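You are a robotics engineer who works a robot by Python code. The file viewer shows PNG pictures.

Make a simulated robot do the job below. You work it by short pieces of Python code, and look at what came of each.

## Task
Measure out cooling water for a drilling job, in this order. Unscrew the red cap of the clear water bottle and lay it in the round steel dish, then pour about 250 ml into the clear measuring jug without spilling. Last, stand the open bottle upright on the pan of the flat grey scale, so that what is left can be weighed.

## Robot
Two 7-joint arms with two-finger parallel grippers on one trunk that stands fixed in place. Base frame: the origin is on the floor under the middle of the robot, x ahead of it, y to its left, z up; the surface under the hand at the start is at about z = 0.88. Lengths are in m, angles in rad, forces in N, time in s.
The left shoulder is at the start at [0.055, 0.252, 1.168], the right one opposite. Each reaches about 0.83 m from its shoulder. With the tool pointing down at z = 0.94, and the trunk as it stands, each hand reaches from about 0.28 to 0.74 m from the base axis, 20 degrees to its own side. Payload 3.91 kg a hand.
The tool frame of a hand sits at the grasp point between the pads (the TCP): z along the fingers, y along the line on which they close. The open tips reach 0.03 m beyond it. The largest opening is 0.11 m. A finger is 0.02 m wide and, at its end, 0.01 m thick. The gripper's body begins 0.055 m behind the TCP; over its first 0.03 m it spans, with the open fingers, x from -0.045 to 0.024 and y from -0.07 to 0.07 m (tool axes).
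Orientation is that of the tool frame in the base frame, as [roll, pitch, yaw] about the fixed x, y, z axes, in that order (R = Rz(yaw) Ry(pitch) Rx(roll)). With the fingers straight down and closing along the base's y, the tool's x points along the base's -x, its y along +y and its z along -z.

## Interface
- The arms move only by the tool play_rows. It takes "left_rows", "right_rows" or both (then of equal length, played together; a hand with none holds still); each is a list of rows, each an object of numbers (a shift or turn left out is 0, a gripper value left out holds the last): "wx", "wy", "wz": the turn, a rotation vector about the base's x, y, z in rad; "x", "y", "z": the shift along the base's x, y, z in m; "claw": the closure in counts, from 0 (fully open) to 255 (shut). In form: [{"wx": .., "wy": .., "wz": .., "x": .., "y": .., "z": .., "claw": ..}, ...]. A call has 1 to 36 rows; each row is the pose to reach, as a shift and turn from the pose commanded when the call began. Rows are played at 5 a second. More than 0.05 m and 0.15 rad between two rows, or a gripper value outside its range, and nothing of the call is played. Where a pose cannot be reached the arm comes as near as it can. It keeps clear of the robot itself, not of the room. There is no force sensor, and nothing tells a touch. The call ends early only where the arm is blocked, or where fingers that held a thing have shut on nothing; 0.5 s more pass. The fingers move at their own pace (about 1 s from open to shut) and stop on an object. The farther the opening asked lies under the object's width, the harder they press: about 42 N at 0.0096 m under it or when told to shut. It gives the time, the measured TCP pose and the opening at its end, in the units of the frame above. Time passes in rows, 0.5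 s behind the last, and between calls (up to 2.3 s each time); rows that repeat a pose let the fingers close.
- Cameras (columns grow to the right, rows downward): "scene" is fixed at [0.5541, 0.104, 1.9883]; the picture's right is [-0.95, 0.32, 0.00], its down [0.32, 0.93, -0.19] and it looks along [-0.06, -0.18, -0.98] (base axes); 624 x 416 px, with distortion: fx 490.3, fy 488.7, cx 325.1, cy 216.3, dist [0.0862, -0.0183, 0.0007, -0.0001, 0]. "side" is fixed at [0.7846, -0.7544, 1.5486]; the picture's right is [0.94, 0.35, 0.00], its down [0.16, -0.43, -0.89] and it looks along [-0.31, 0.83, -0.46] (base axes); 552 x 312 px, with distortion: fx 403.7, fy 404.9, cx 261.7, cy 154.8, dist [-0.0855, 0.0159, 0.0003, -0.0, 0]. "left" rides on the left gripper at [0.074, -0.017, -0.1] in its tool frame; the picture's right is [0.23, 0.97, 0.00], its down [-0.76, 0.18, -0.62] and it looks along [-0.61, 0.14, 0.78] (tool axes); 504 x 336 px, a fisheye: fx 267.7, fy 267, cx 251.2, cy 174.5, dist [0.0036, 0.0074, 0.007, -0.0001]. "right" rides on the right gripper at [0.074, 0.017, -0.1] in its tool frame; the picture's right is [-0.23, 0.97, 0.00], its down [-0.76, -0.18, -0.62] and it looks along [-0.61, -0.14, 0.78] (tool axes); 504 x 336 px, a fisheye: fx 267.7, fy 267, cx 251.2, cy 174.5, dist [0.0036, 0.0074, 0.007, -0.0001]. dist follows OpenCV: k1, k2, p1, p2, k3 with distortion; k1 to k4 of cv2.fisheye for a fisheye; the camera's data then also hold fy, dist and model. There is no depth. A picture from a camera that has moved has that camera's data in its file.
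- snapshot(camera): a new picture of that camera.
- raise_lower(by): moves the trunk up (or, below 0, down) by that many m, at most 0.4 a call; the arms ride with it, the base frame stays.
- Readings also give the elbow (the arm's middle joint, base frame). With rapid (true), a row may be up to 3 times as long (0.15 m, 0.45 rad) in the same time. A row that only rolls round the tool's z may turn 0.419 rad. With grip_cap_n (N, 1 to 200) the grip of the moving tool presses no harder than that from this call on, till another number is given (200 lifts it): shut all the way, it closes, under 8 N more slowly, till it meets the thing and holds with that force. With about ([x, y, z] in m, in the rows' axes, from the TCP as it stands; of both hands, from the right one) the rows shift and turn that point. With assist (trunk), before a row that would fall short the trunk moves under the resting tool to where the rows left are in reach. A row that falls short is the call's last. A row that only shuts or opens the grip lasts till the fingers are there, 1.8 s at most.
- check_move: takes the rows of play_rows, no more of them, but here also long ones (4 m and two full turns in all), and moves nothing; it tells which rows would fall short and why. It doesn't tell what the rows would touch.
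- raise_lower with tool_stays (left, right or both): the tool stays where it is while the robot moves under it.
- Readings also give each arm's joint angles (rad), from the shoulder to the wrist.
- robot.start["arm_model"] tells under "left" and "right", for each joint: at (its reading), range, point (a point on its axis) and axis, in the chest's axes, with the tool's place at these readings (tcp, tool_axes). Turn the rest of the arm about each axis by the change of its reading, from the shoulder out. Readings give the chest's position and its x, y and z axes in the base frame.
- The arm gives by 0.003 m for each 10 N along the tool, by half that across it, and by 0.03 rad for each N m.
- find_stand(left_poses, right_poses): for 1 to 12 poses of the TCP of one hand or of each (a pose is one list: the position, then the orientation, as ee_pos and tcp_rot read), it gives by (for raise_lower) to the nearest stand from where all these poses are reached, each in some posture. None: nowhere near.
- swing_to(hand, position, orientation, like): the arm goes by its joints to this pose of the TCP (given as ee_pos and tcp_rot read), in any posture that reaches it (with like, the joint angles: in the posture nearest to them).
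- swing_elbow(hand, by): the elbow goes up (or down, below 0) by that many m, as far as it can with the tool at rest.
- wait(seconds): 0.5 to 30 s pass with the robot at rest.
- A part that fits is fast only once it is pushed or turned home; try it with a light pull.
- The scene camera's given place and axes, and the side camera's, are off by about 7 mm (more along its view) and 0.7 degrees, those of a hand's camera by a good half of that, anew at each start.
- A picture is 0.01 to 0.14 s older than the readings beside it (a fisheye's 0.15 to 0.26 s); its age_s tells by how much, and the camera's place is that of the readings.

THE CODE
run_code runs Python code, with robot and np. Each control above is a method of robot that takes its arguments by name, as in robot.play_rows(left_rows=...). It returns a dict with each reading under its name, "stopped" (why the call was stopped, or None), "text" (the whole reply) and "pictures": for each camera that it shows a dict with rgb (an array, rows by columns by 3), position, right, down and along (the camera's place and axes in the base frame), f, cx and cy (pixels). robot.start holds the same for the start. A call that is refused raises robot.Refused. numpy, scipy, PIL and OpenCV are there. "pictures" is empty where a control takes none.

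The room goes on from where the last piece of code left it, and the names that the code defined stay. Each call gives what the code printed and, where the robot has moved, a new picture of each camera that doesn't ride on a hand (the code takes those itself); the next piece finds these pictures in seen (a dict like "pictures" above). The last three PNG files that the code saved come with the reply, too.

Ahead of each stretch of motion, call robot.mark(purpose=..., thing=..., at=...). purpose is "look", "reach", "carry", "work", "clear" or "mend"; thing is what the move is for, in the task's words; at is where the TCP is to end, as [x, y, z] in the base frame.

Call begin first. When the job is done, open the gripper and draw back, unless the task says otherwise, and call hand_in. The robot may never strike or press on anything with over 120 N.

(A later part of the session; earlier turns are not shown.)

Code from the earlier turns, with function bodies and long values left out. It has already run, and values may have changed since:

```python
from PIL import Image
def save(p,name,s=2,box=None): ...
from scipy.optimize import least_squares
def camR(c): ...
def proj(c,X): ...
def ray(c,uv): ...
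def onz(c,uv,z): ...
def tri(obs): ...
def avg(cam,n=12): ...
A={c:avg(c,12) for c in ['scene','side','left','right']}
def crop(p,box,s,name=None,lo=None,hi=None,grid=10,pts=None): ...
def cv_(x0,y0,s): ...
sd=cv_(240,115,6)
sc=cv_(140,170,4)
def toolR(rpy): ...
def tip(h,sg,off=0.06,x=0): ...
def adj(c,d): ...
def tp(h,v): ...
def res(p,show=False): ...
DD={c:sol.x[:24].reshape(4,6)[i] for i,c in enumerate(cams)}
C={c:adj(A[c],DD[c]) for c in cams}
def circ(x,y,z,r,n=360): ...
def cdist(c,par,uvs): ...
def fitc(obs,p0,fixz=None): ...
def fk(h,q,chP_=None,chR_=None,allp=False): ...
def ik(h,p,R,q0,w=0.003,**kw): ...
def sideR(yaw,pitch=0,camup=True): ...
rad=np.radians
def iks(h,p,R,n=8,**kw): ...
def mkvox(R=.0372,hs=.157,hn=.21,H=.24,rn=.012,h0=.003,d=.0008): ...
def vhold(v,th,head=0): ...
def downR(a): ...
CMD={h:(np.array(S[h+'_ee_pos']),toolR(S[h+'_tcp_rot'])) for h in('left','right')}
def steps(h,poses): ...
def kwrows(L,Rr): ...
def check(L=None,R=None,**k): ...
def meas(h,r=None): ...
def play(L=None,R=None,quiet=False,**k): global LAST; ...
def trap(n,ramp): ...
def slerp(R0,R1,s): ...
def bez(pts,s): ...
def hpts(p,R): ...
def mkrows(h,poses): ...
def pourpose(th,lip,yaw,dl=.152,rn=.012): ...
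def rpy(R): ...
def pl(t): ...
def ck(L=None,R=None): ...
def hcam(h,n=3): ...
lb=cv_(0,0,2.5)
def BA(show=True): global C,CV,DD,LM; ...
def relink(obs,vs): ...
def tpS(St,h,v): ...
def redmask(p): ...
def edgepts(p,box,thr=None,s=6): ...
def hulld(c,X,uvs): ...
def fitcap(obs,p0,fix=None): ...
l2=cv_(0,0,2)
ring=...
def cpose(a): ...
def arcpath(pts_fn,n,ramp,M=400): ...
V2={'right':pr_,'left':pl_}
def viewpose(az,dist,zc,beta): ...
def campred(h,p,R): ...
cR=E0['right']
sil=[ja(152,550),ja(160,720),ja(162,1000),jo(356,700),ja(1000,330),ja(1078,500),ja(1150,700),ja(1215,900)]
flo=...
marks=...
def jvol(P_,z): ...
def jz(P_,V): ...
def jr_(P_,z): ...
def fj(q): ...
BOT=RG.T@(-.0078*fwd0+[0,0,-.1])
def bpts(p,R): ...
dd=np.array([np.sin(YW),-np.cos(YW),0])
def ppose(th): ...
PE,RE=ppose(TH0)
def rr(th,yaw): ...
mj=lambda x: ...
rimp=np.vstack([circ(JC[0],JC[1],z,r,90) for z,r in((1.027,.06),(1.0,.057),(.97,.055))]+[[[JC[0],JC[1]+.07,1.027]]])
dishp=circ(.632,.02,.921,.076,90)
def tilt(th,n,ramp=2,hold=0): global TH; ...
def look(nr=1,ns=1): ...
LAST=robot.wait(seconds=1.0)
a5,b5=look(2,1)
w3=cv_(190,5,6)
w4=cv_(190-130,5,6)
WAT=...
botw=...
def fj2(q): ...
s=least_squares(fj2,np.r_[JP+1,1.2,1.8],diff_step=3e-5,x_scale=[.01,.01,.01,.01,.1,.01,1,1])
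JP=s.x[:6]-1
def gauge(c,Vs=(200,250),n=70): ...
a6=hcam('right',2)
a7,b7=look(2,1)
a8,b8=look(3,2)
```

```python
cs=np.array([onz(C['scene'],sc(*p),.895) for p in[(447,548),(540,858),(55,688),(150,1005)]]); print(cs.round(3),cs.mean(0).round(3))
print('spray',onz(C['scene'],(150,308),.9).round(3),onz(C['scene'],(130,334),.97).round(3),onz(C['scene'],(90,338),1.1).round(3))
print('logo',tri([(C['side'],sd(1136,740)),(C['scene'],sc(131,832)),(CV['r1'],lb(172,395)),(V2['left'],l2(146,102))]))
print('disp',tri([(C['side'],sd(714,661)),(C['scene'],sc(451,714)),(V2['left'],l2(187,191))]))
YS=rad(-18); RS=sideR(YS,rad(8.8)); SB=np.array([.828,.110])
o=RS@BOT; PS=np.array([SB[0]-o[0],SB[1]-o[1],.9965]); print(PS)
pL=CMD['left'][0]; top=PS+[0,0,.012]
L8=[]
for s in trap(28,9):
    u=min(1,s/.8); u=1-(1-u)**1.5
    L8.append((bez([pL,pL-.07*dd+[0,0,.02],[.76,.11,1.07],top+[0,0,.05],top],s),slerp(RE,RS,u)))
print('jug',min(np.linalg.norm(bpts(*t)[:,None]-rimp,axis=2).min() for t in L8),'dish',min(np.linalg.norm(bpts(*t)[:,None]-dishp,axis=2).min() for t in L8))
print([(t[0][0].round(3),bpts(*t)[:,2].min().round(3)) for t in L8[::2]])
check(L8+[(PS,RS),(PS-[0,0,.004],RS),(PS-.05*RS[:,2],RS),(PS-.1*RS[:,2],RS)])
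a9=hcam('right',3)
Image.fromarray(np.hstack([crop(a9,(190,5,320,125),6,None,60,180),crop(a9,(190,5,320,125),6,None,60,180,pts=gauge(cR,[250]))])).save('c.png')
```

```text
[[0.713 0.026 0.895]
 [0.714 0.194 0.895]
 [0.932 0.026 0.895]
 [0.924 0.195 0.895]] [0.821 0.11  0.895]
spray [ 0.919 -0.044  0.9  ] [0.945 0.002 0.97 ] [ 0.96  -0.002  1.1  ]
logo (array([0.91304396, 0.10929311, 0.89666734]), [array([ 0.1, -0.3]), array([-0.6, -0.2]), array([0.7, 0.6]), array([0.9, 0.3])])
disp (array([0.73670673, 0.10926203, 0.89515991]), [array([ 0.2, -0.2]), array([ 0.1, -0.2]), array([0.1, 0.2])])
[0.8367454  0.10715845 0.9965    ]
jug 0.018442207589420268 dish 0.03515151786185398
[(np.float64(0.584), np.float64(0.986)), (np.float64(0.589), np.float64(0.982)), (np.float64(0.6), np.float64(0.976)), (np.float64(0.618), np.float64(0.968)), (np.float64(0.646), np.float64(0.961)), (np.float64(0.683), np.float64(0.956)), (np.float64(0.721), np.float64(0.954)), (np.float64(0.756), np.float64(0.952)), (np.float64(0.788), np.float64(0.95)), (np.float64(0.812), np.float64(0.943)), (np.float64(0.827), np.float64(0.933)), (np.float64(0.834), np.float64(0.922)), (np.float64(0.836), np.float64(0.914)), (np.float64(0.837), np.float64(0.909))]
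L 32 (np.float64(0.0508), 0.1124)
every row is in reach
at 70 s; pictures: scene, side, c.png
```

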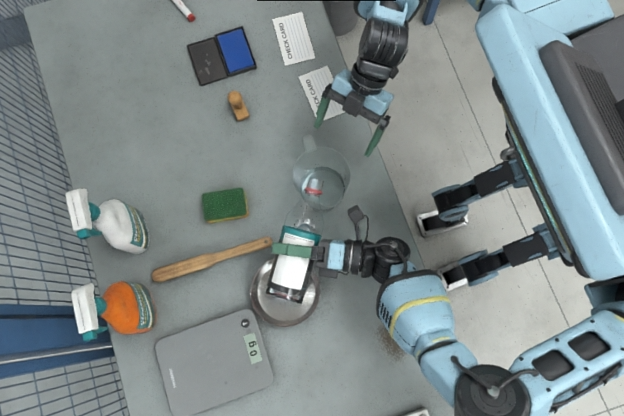

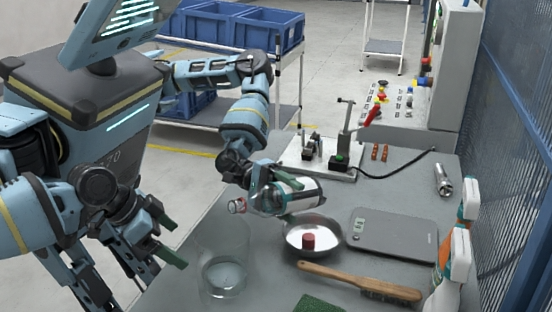

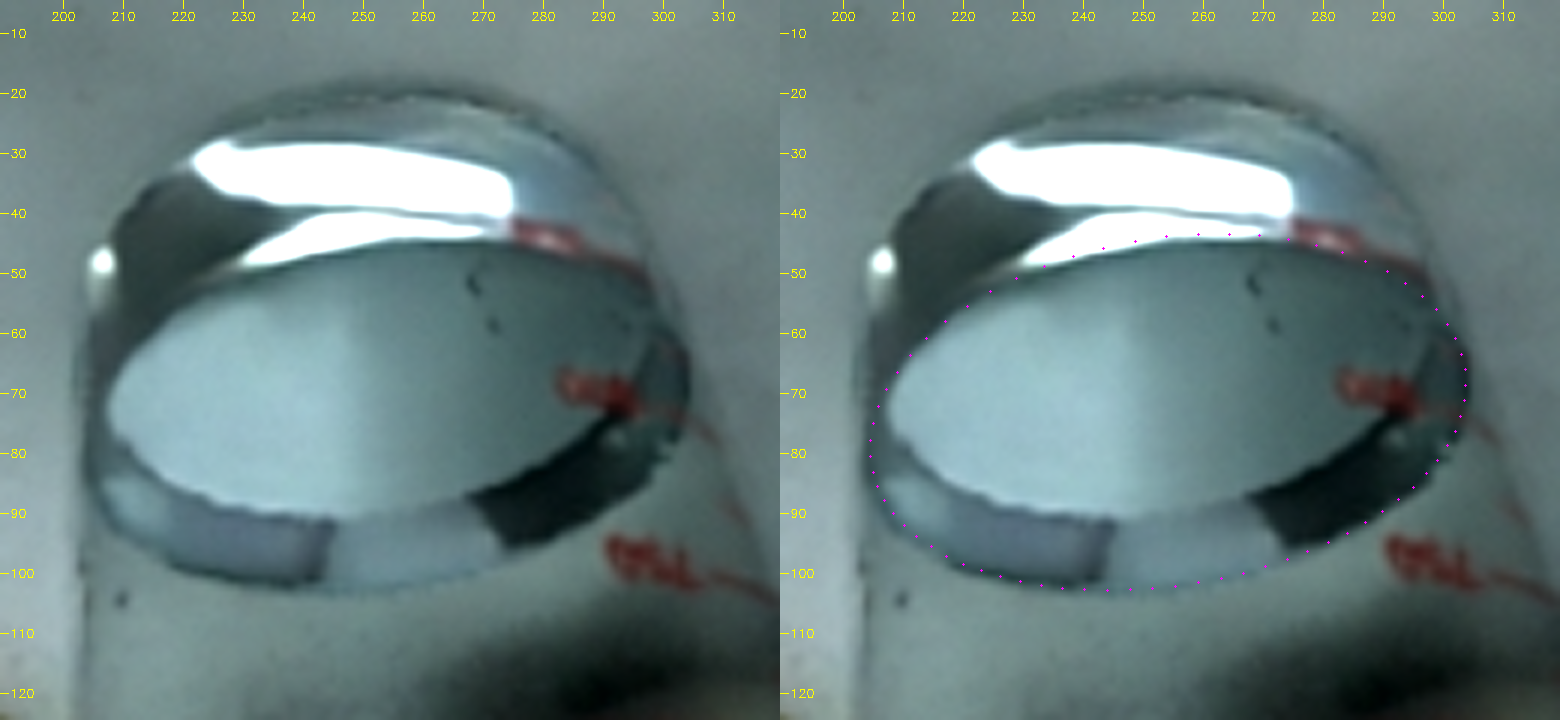

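```python
PS[2]=.9975
L8=[]
for s in trap(31,11):
    u=min(1,s/.8); u=1-(1-u)**1.5
    L8.append((bez([pL,pL-.06*dd+[0,0,.02],[.74,.105,1.08],PS+[0,0,.08],PS+[0,0,.025],PS],s),slerp(RE,RS,u)))
print('jug',min(np.linalg.norm(bpts(*t)[:,None]-rimp,axis=2).min() for t in L8),'dish',min(np.linalg.norm(bpts(*t)[:,None]-dishp,axis=2).min() for t in L8))
print([(float(t[0][0].round(3)),float(bpts(*t)[:,2].min().round(3))) for t in L8[::2]],steps('left',L8))
t=ck(L8); print(t)
if t.startswith('every'):
    robot.mark(purpose='carry',thing='open bottle',at=PS.tolist())
    play(L8)
    ps_=adj(avg('side',3),DD['side']); pc_=adj(avg('scene',2),DD['scene']); pl_=hcam('left',1)
    crop(ps_,(320,130,470,280),7,'a.png')
    crop(pc_,(130,280,330,416),5,'b.png')
    crop(pl_,(0,0,504,336),2,'c.png',grid=20,pts=ring)
```

```text
jug 0.01811158395224505 dish 0.04392782406235616
[(0.584, 0.986), (0.588, 0.984), (0.598, 0.979), (0.614, 0.974), (0.64, 0.969), (0.675, 0.965), (0.717, 0.962), (0.756, 0.958), (0.788, 0.953), (0.812, 0.945), (0.827, 0.933), (0.834, 0.92), (0.836, 0.91), (0.837, 0.903), (0.837, 0.899), (0.837, 0.897)] (np.float64(0.0249), 0.103)
every row is in reach
t: 76.7
left_ee_pos: [0.8368, 0.1066, 1.0007]
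left_tcp_rot: [-3.139, -1.419, -0.312]
left_grip_width: 0.0718
left_joint angles: [1.731, 0.169, -1.497, 0.648, -0.316, -0.171, -1.401]
left_elbow: [0.3756, 0.2804, 1.0884]
right_ee_pos: [0.4001, -0.2409, 1.0388]
right_tcp_rot: [3.141, 0.647, -2.448]
right_grip_width: 0.1102
right_joint angles: [1.908, 1.384, -1.401, 2.482, -1.778, 1.049, -2.672]
right_elbow: [0.1422, -0.574, 1.1684]
left joints allow a turn about the tool's z of: [2.793, -5.411]
trunk travel left (down, up): [-0.429, 0.085]
chest position: [0.0371, 0.0003, 1.1769]
chest axes: [[0.917, 0.0, -0.3988], [0.0, 1.0, 0.0], [0.3988, 0.0, 0.917]]
left err mm [ 0.1 -0.6  3.2] deg [-0.01 -0.1   0.27]
right err mm [ 0.1 -0.9 -0.9] deg [ 0.07 -0.04 -0.24]
at 77 s; pictures: scene, side, a.png, b.png, c.png
```

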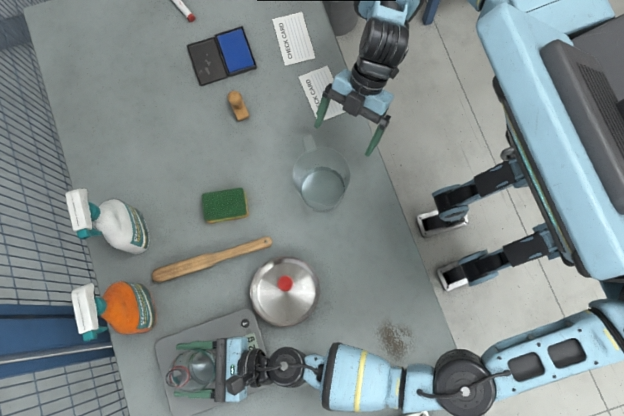

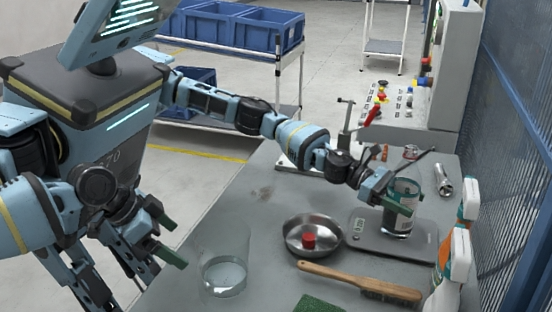

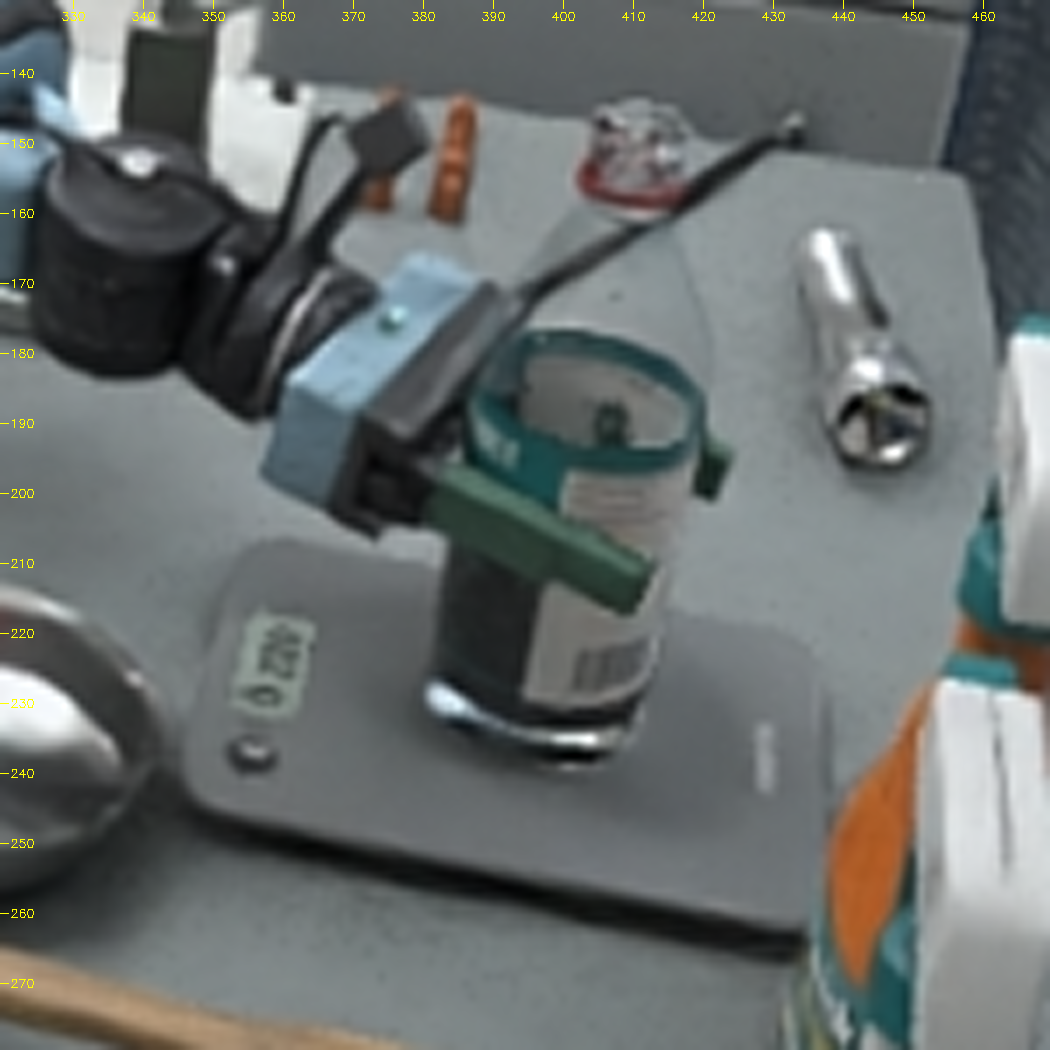

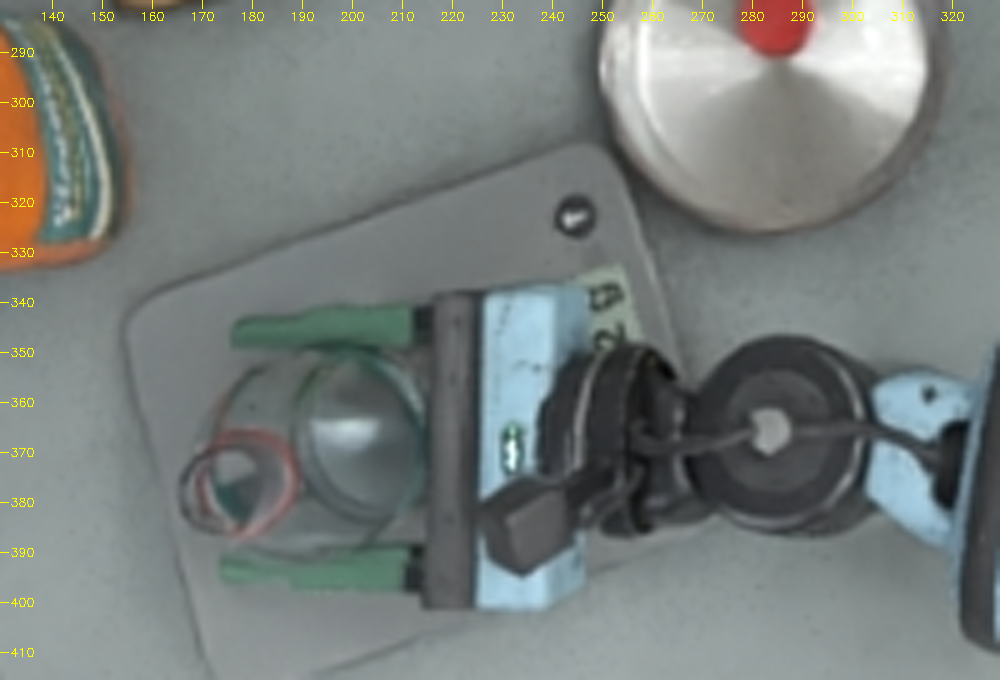

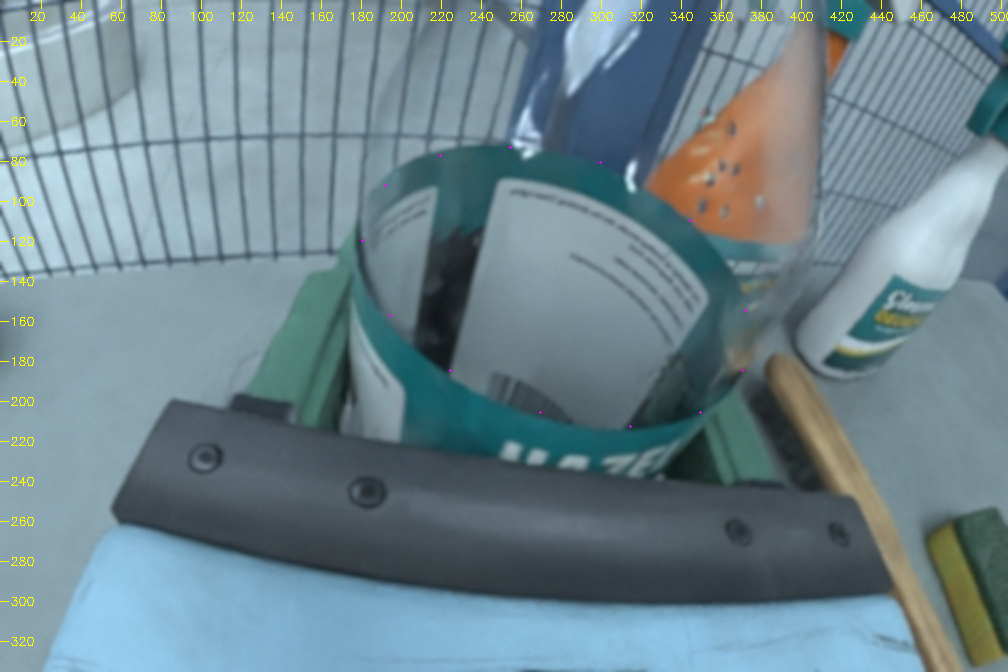

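```python
pA=PS+[0,0,.0025]; zt=RS[:,2]; END=pA-.19*zt+[0,0,.05]
Q,u=arcpath(lambda s:bez([pA,pA-.1*zt,pA-.16*zt,END],s),14,5)
L9=[(pA,RS),(pA,RS,0)]+[(q_,RS,0) for q_ in Q]
pR,RR=CMD['right']; ER=pR+[-.01,-.07,.07]
R9=[(pR,RR)]*2+[(pR+(ER-pR)*s,RR) for s in trap(14,5)]
t=ck(L9,R9); print(t)
af=hcam('right',3)
Image.fromarray(np.hstack([crop(af,(190,5,320,125),6,None,60,180),crop(af,(190,5,320,125),6,None,60,180,pts=gauge(cR,[250]))])).save('c.png')
if t.startswith('every'):
    robot.mark(purpose='clear',thing='open bottle',at=END.tolist())
    play(L9[:2],quiet=True); print(LAST['left_grip_width'])
    if LAST['left_grip_width']>.1: play(L9[2:],R9[2:])
    ps_=adj(avg('side',3),DD['side']); pc_=adj(avg('scene',4),DD['scene'])
    crop(ps_,(170,130,470,312),4,'a.png')
    Image.fromarray(np.hstack([crop(x,(140,110,420,416),3) for x in(A['scene'],pc_)])).save('b.png')
```

```text
every row is in reach
0.1098
t: 80.8
left_ee_pos: [0.6596, 0.1666, 1.0782]
left_tcp_rot: [3.139, -1.421, -0.307]
left_grip_width: 0.1098
left_joint angles: [1.927, 0.813, -1.686, 1.864, -0.009, -0.737, -1.532]
left_elbow: [0.3034, 0.4729, 1.1536]
right_ee_pos: [0.3901, -0.3081, 1.1092]
right_tcp_rot: [3.139, 0.647, -2.448]
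right_grip_width: 0.1102
right_joint angles: [2.025, 1.571, -1.257, 2.381, -1.401, 1.173, -2.986]
right_elbow: [0.0819, -0.5842, 1.1808]
left joints allow a turn about the tool's z of: [2.269, -5.236]
right joints allow a turn about the tool's z of: [5.934, 0.0]
trunk travel left (down, up): [-0.429, 0.085]
chest position: [0.0368, -0.0017, 1.175]
chest axes: [[0.9166, 0.0, -0.3997], [0.0, 1.0, 0.0], [0.3997, 0.0, 0.9166]]
left err mm [ 1.4  1.4 -0.9] deg [-0.09 -0.2   0.26]
right err mm [ 0.1  1.9 -0.5] deg [ 0.14  0.02 -0.17]
at 81 s; pictures: scene, side, c.png, a.png, b.png
```

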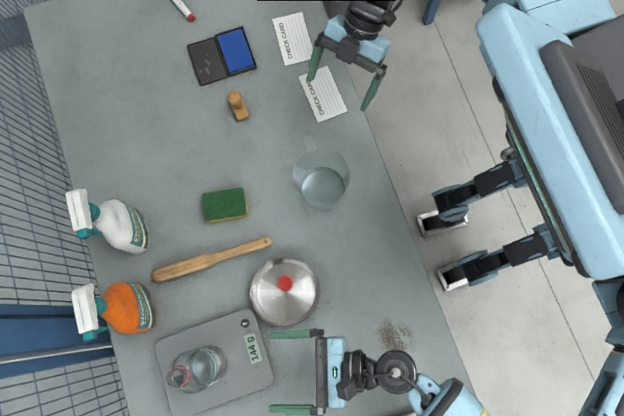

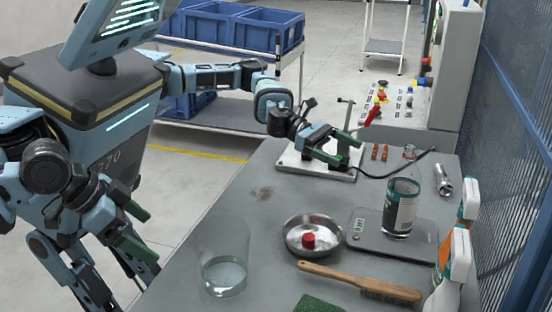

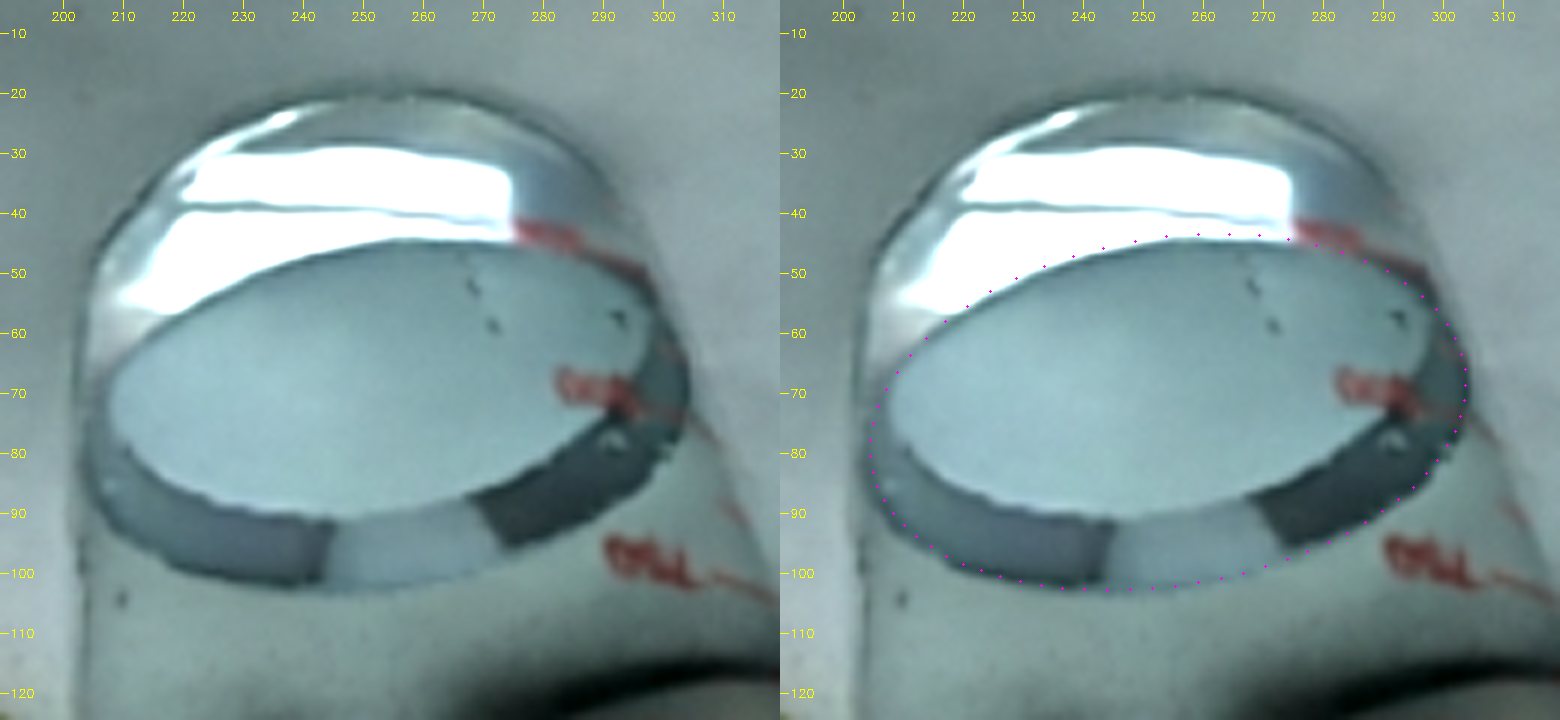

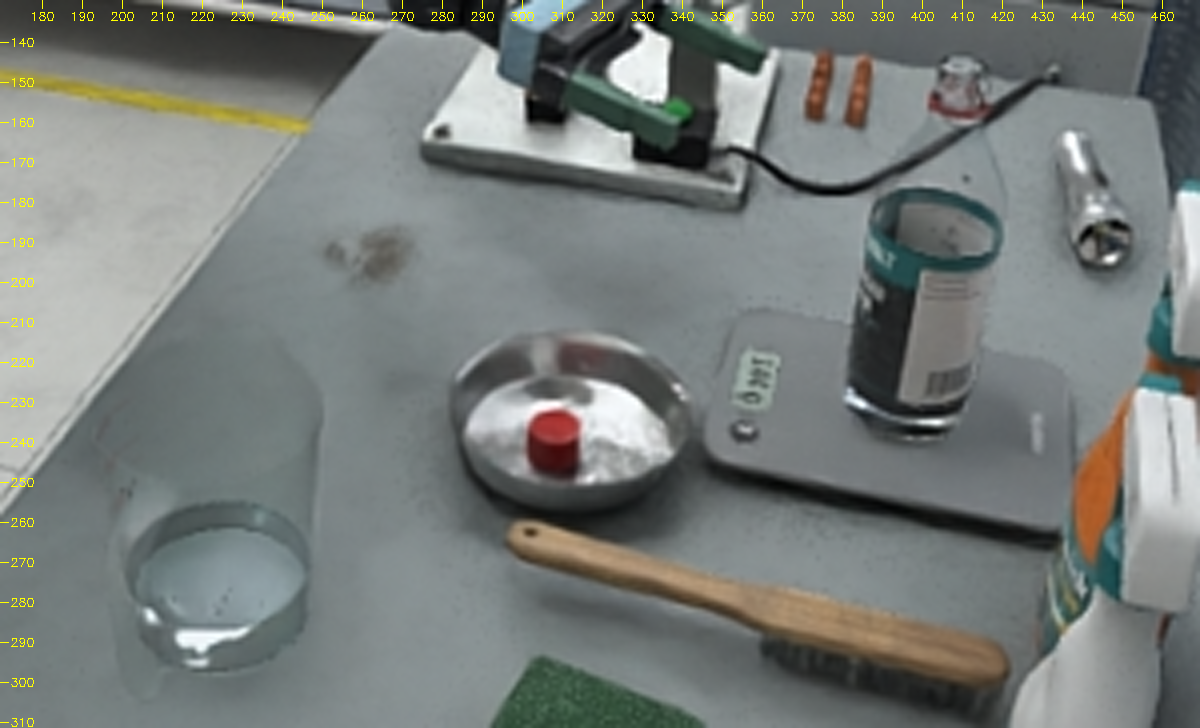

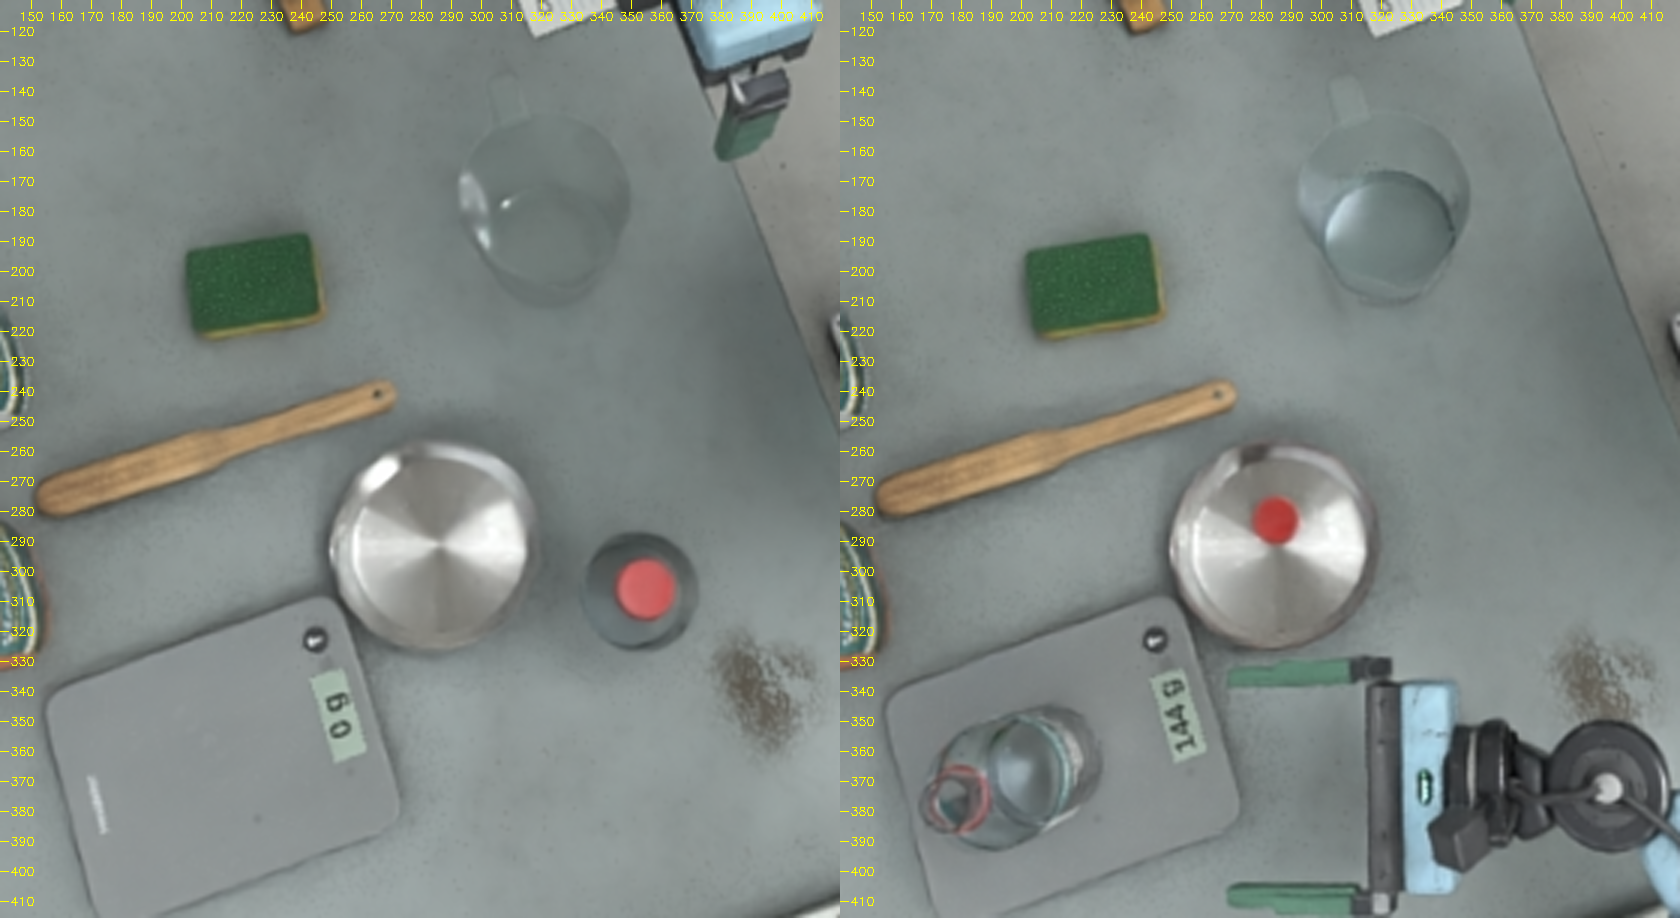

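```python
pr_=hcam('right',4); pc_=adj(avg('scene',6),DD['scene']); ps_=adj(avg('side',4),DD['side'])
X=onz(pc_,(304,211),.883); print(X,proj(pr_,X),proj(ps_,X))
Image.fromarray(np.hstack([crop(x,(270,130,370,245),7,None,90,170) for x in(A['scene'],pc_)])).save('a.png')
Image.fromarray(np.hstack([crop(x,(180,200,290,312),7,None,70,170) for x in(A['side'],ps_)])).save('b.png')
crop(pr_,(160,0,420,200),5,'c.png',60,190)
```

```text
[ 0.53660009 -0.14149399  0.883     ] [[277.38027598  59.92873588]] [[253.37973682 276.46919813]]
at 81 s; pictures: a.png, b.png, c.png
```

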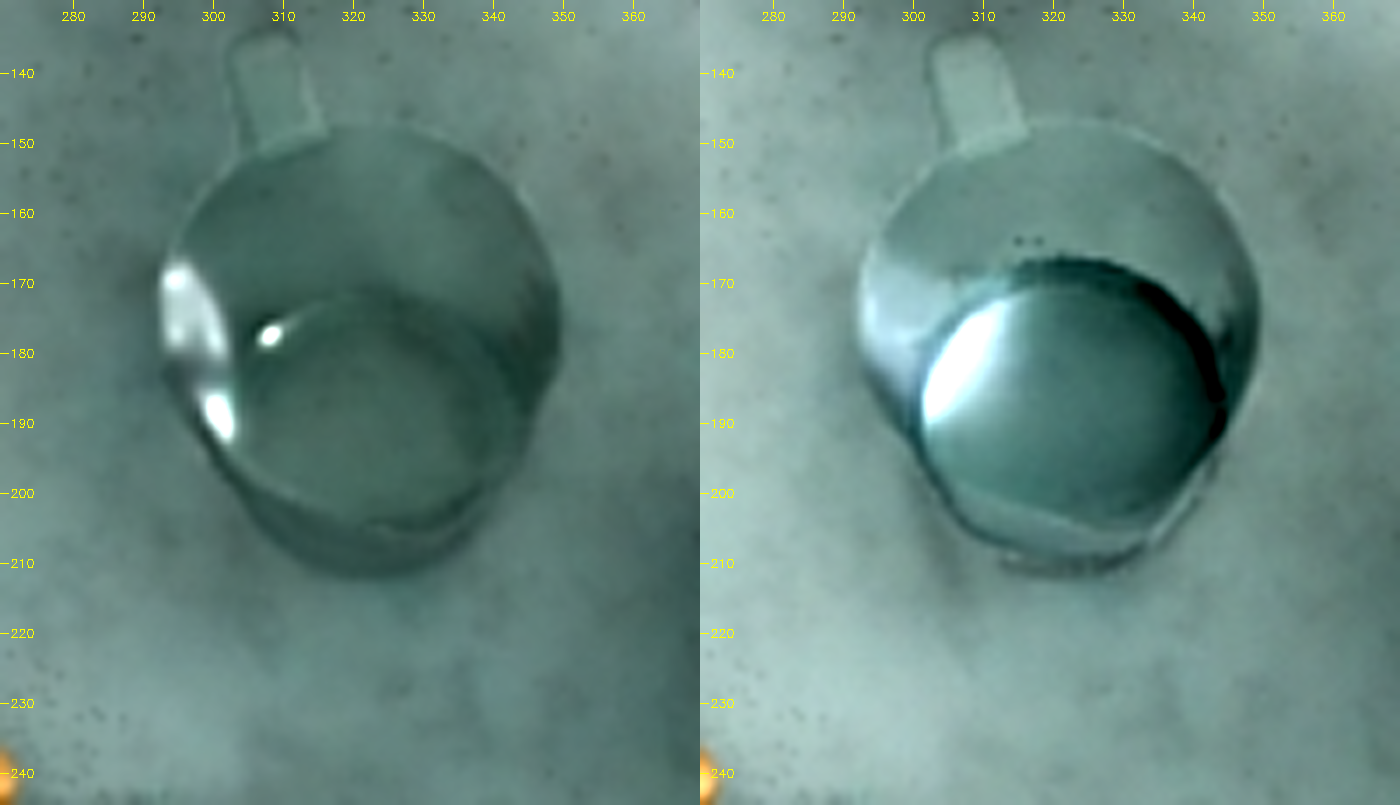

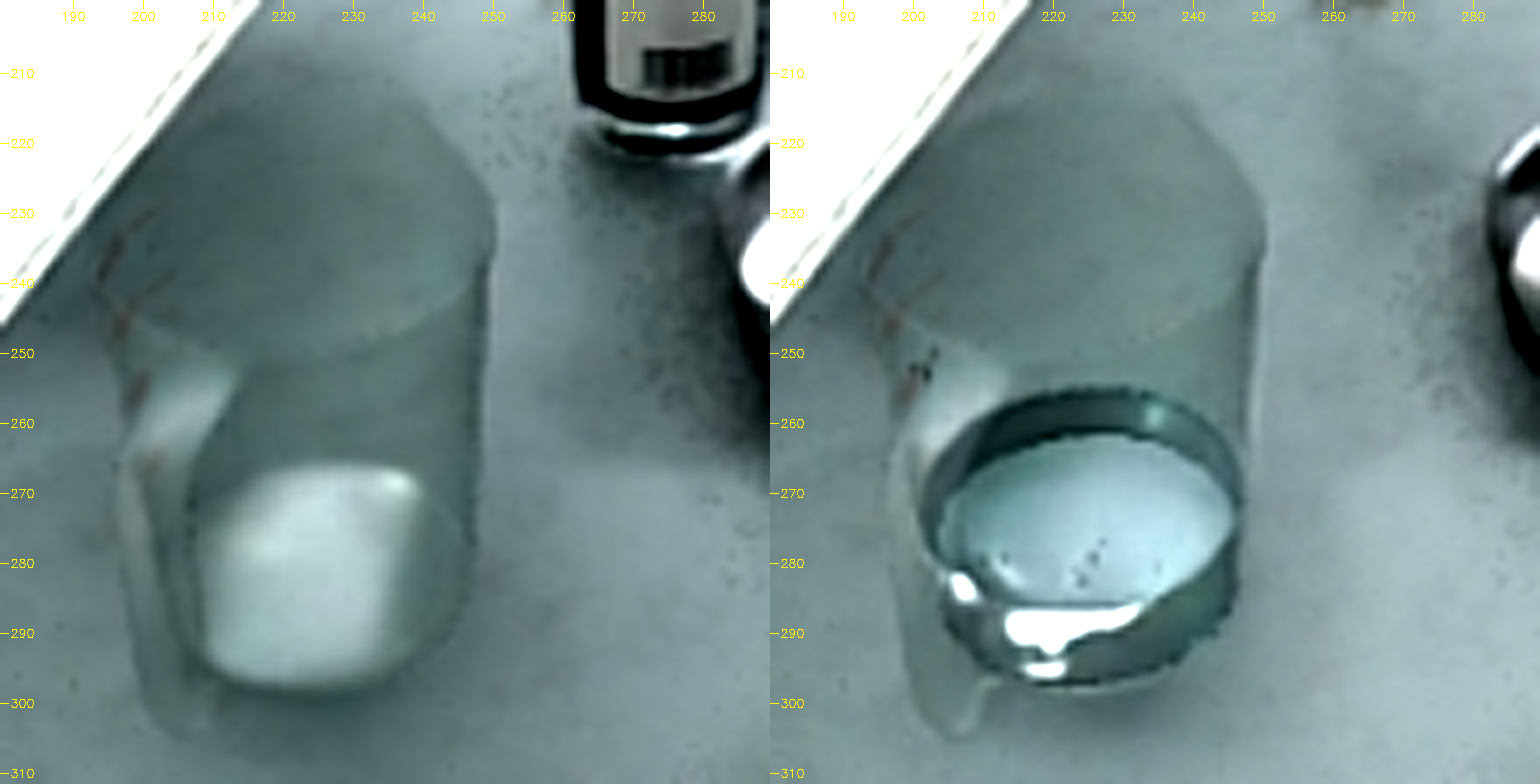

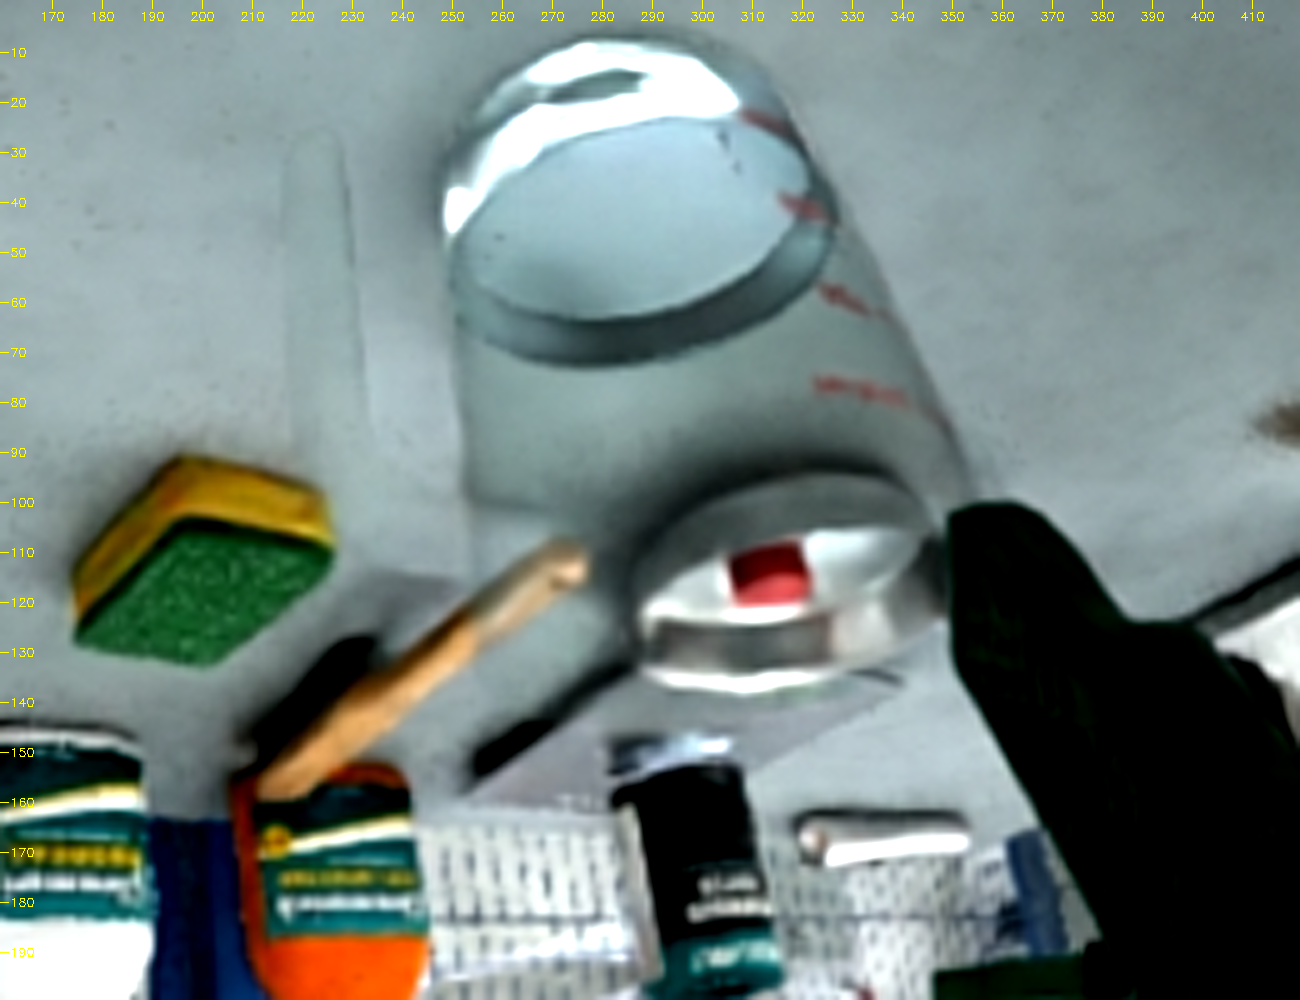

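Request:
hand_in()

```text
Handed in.
```

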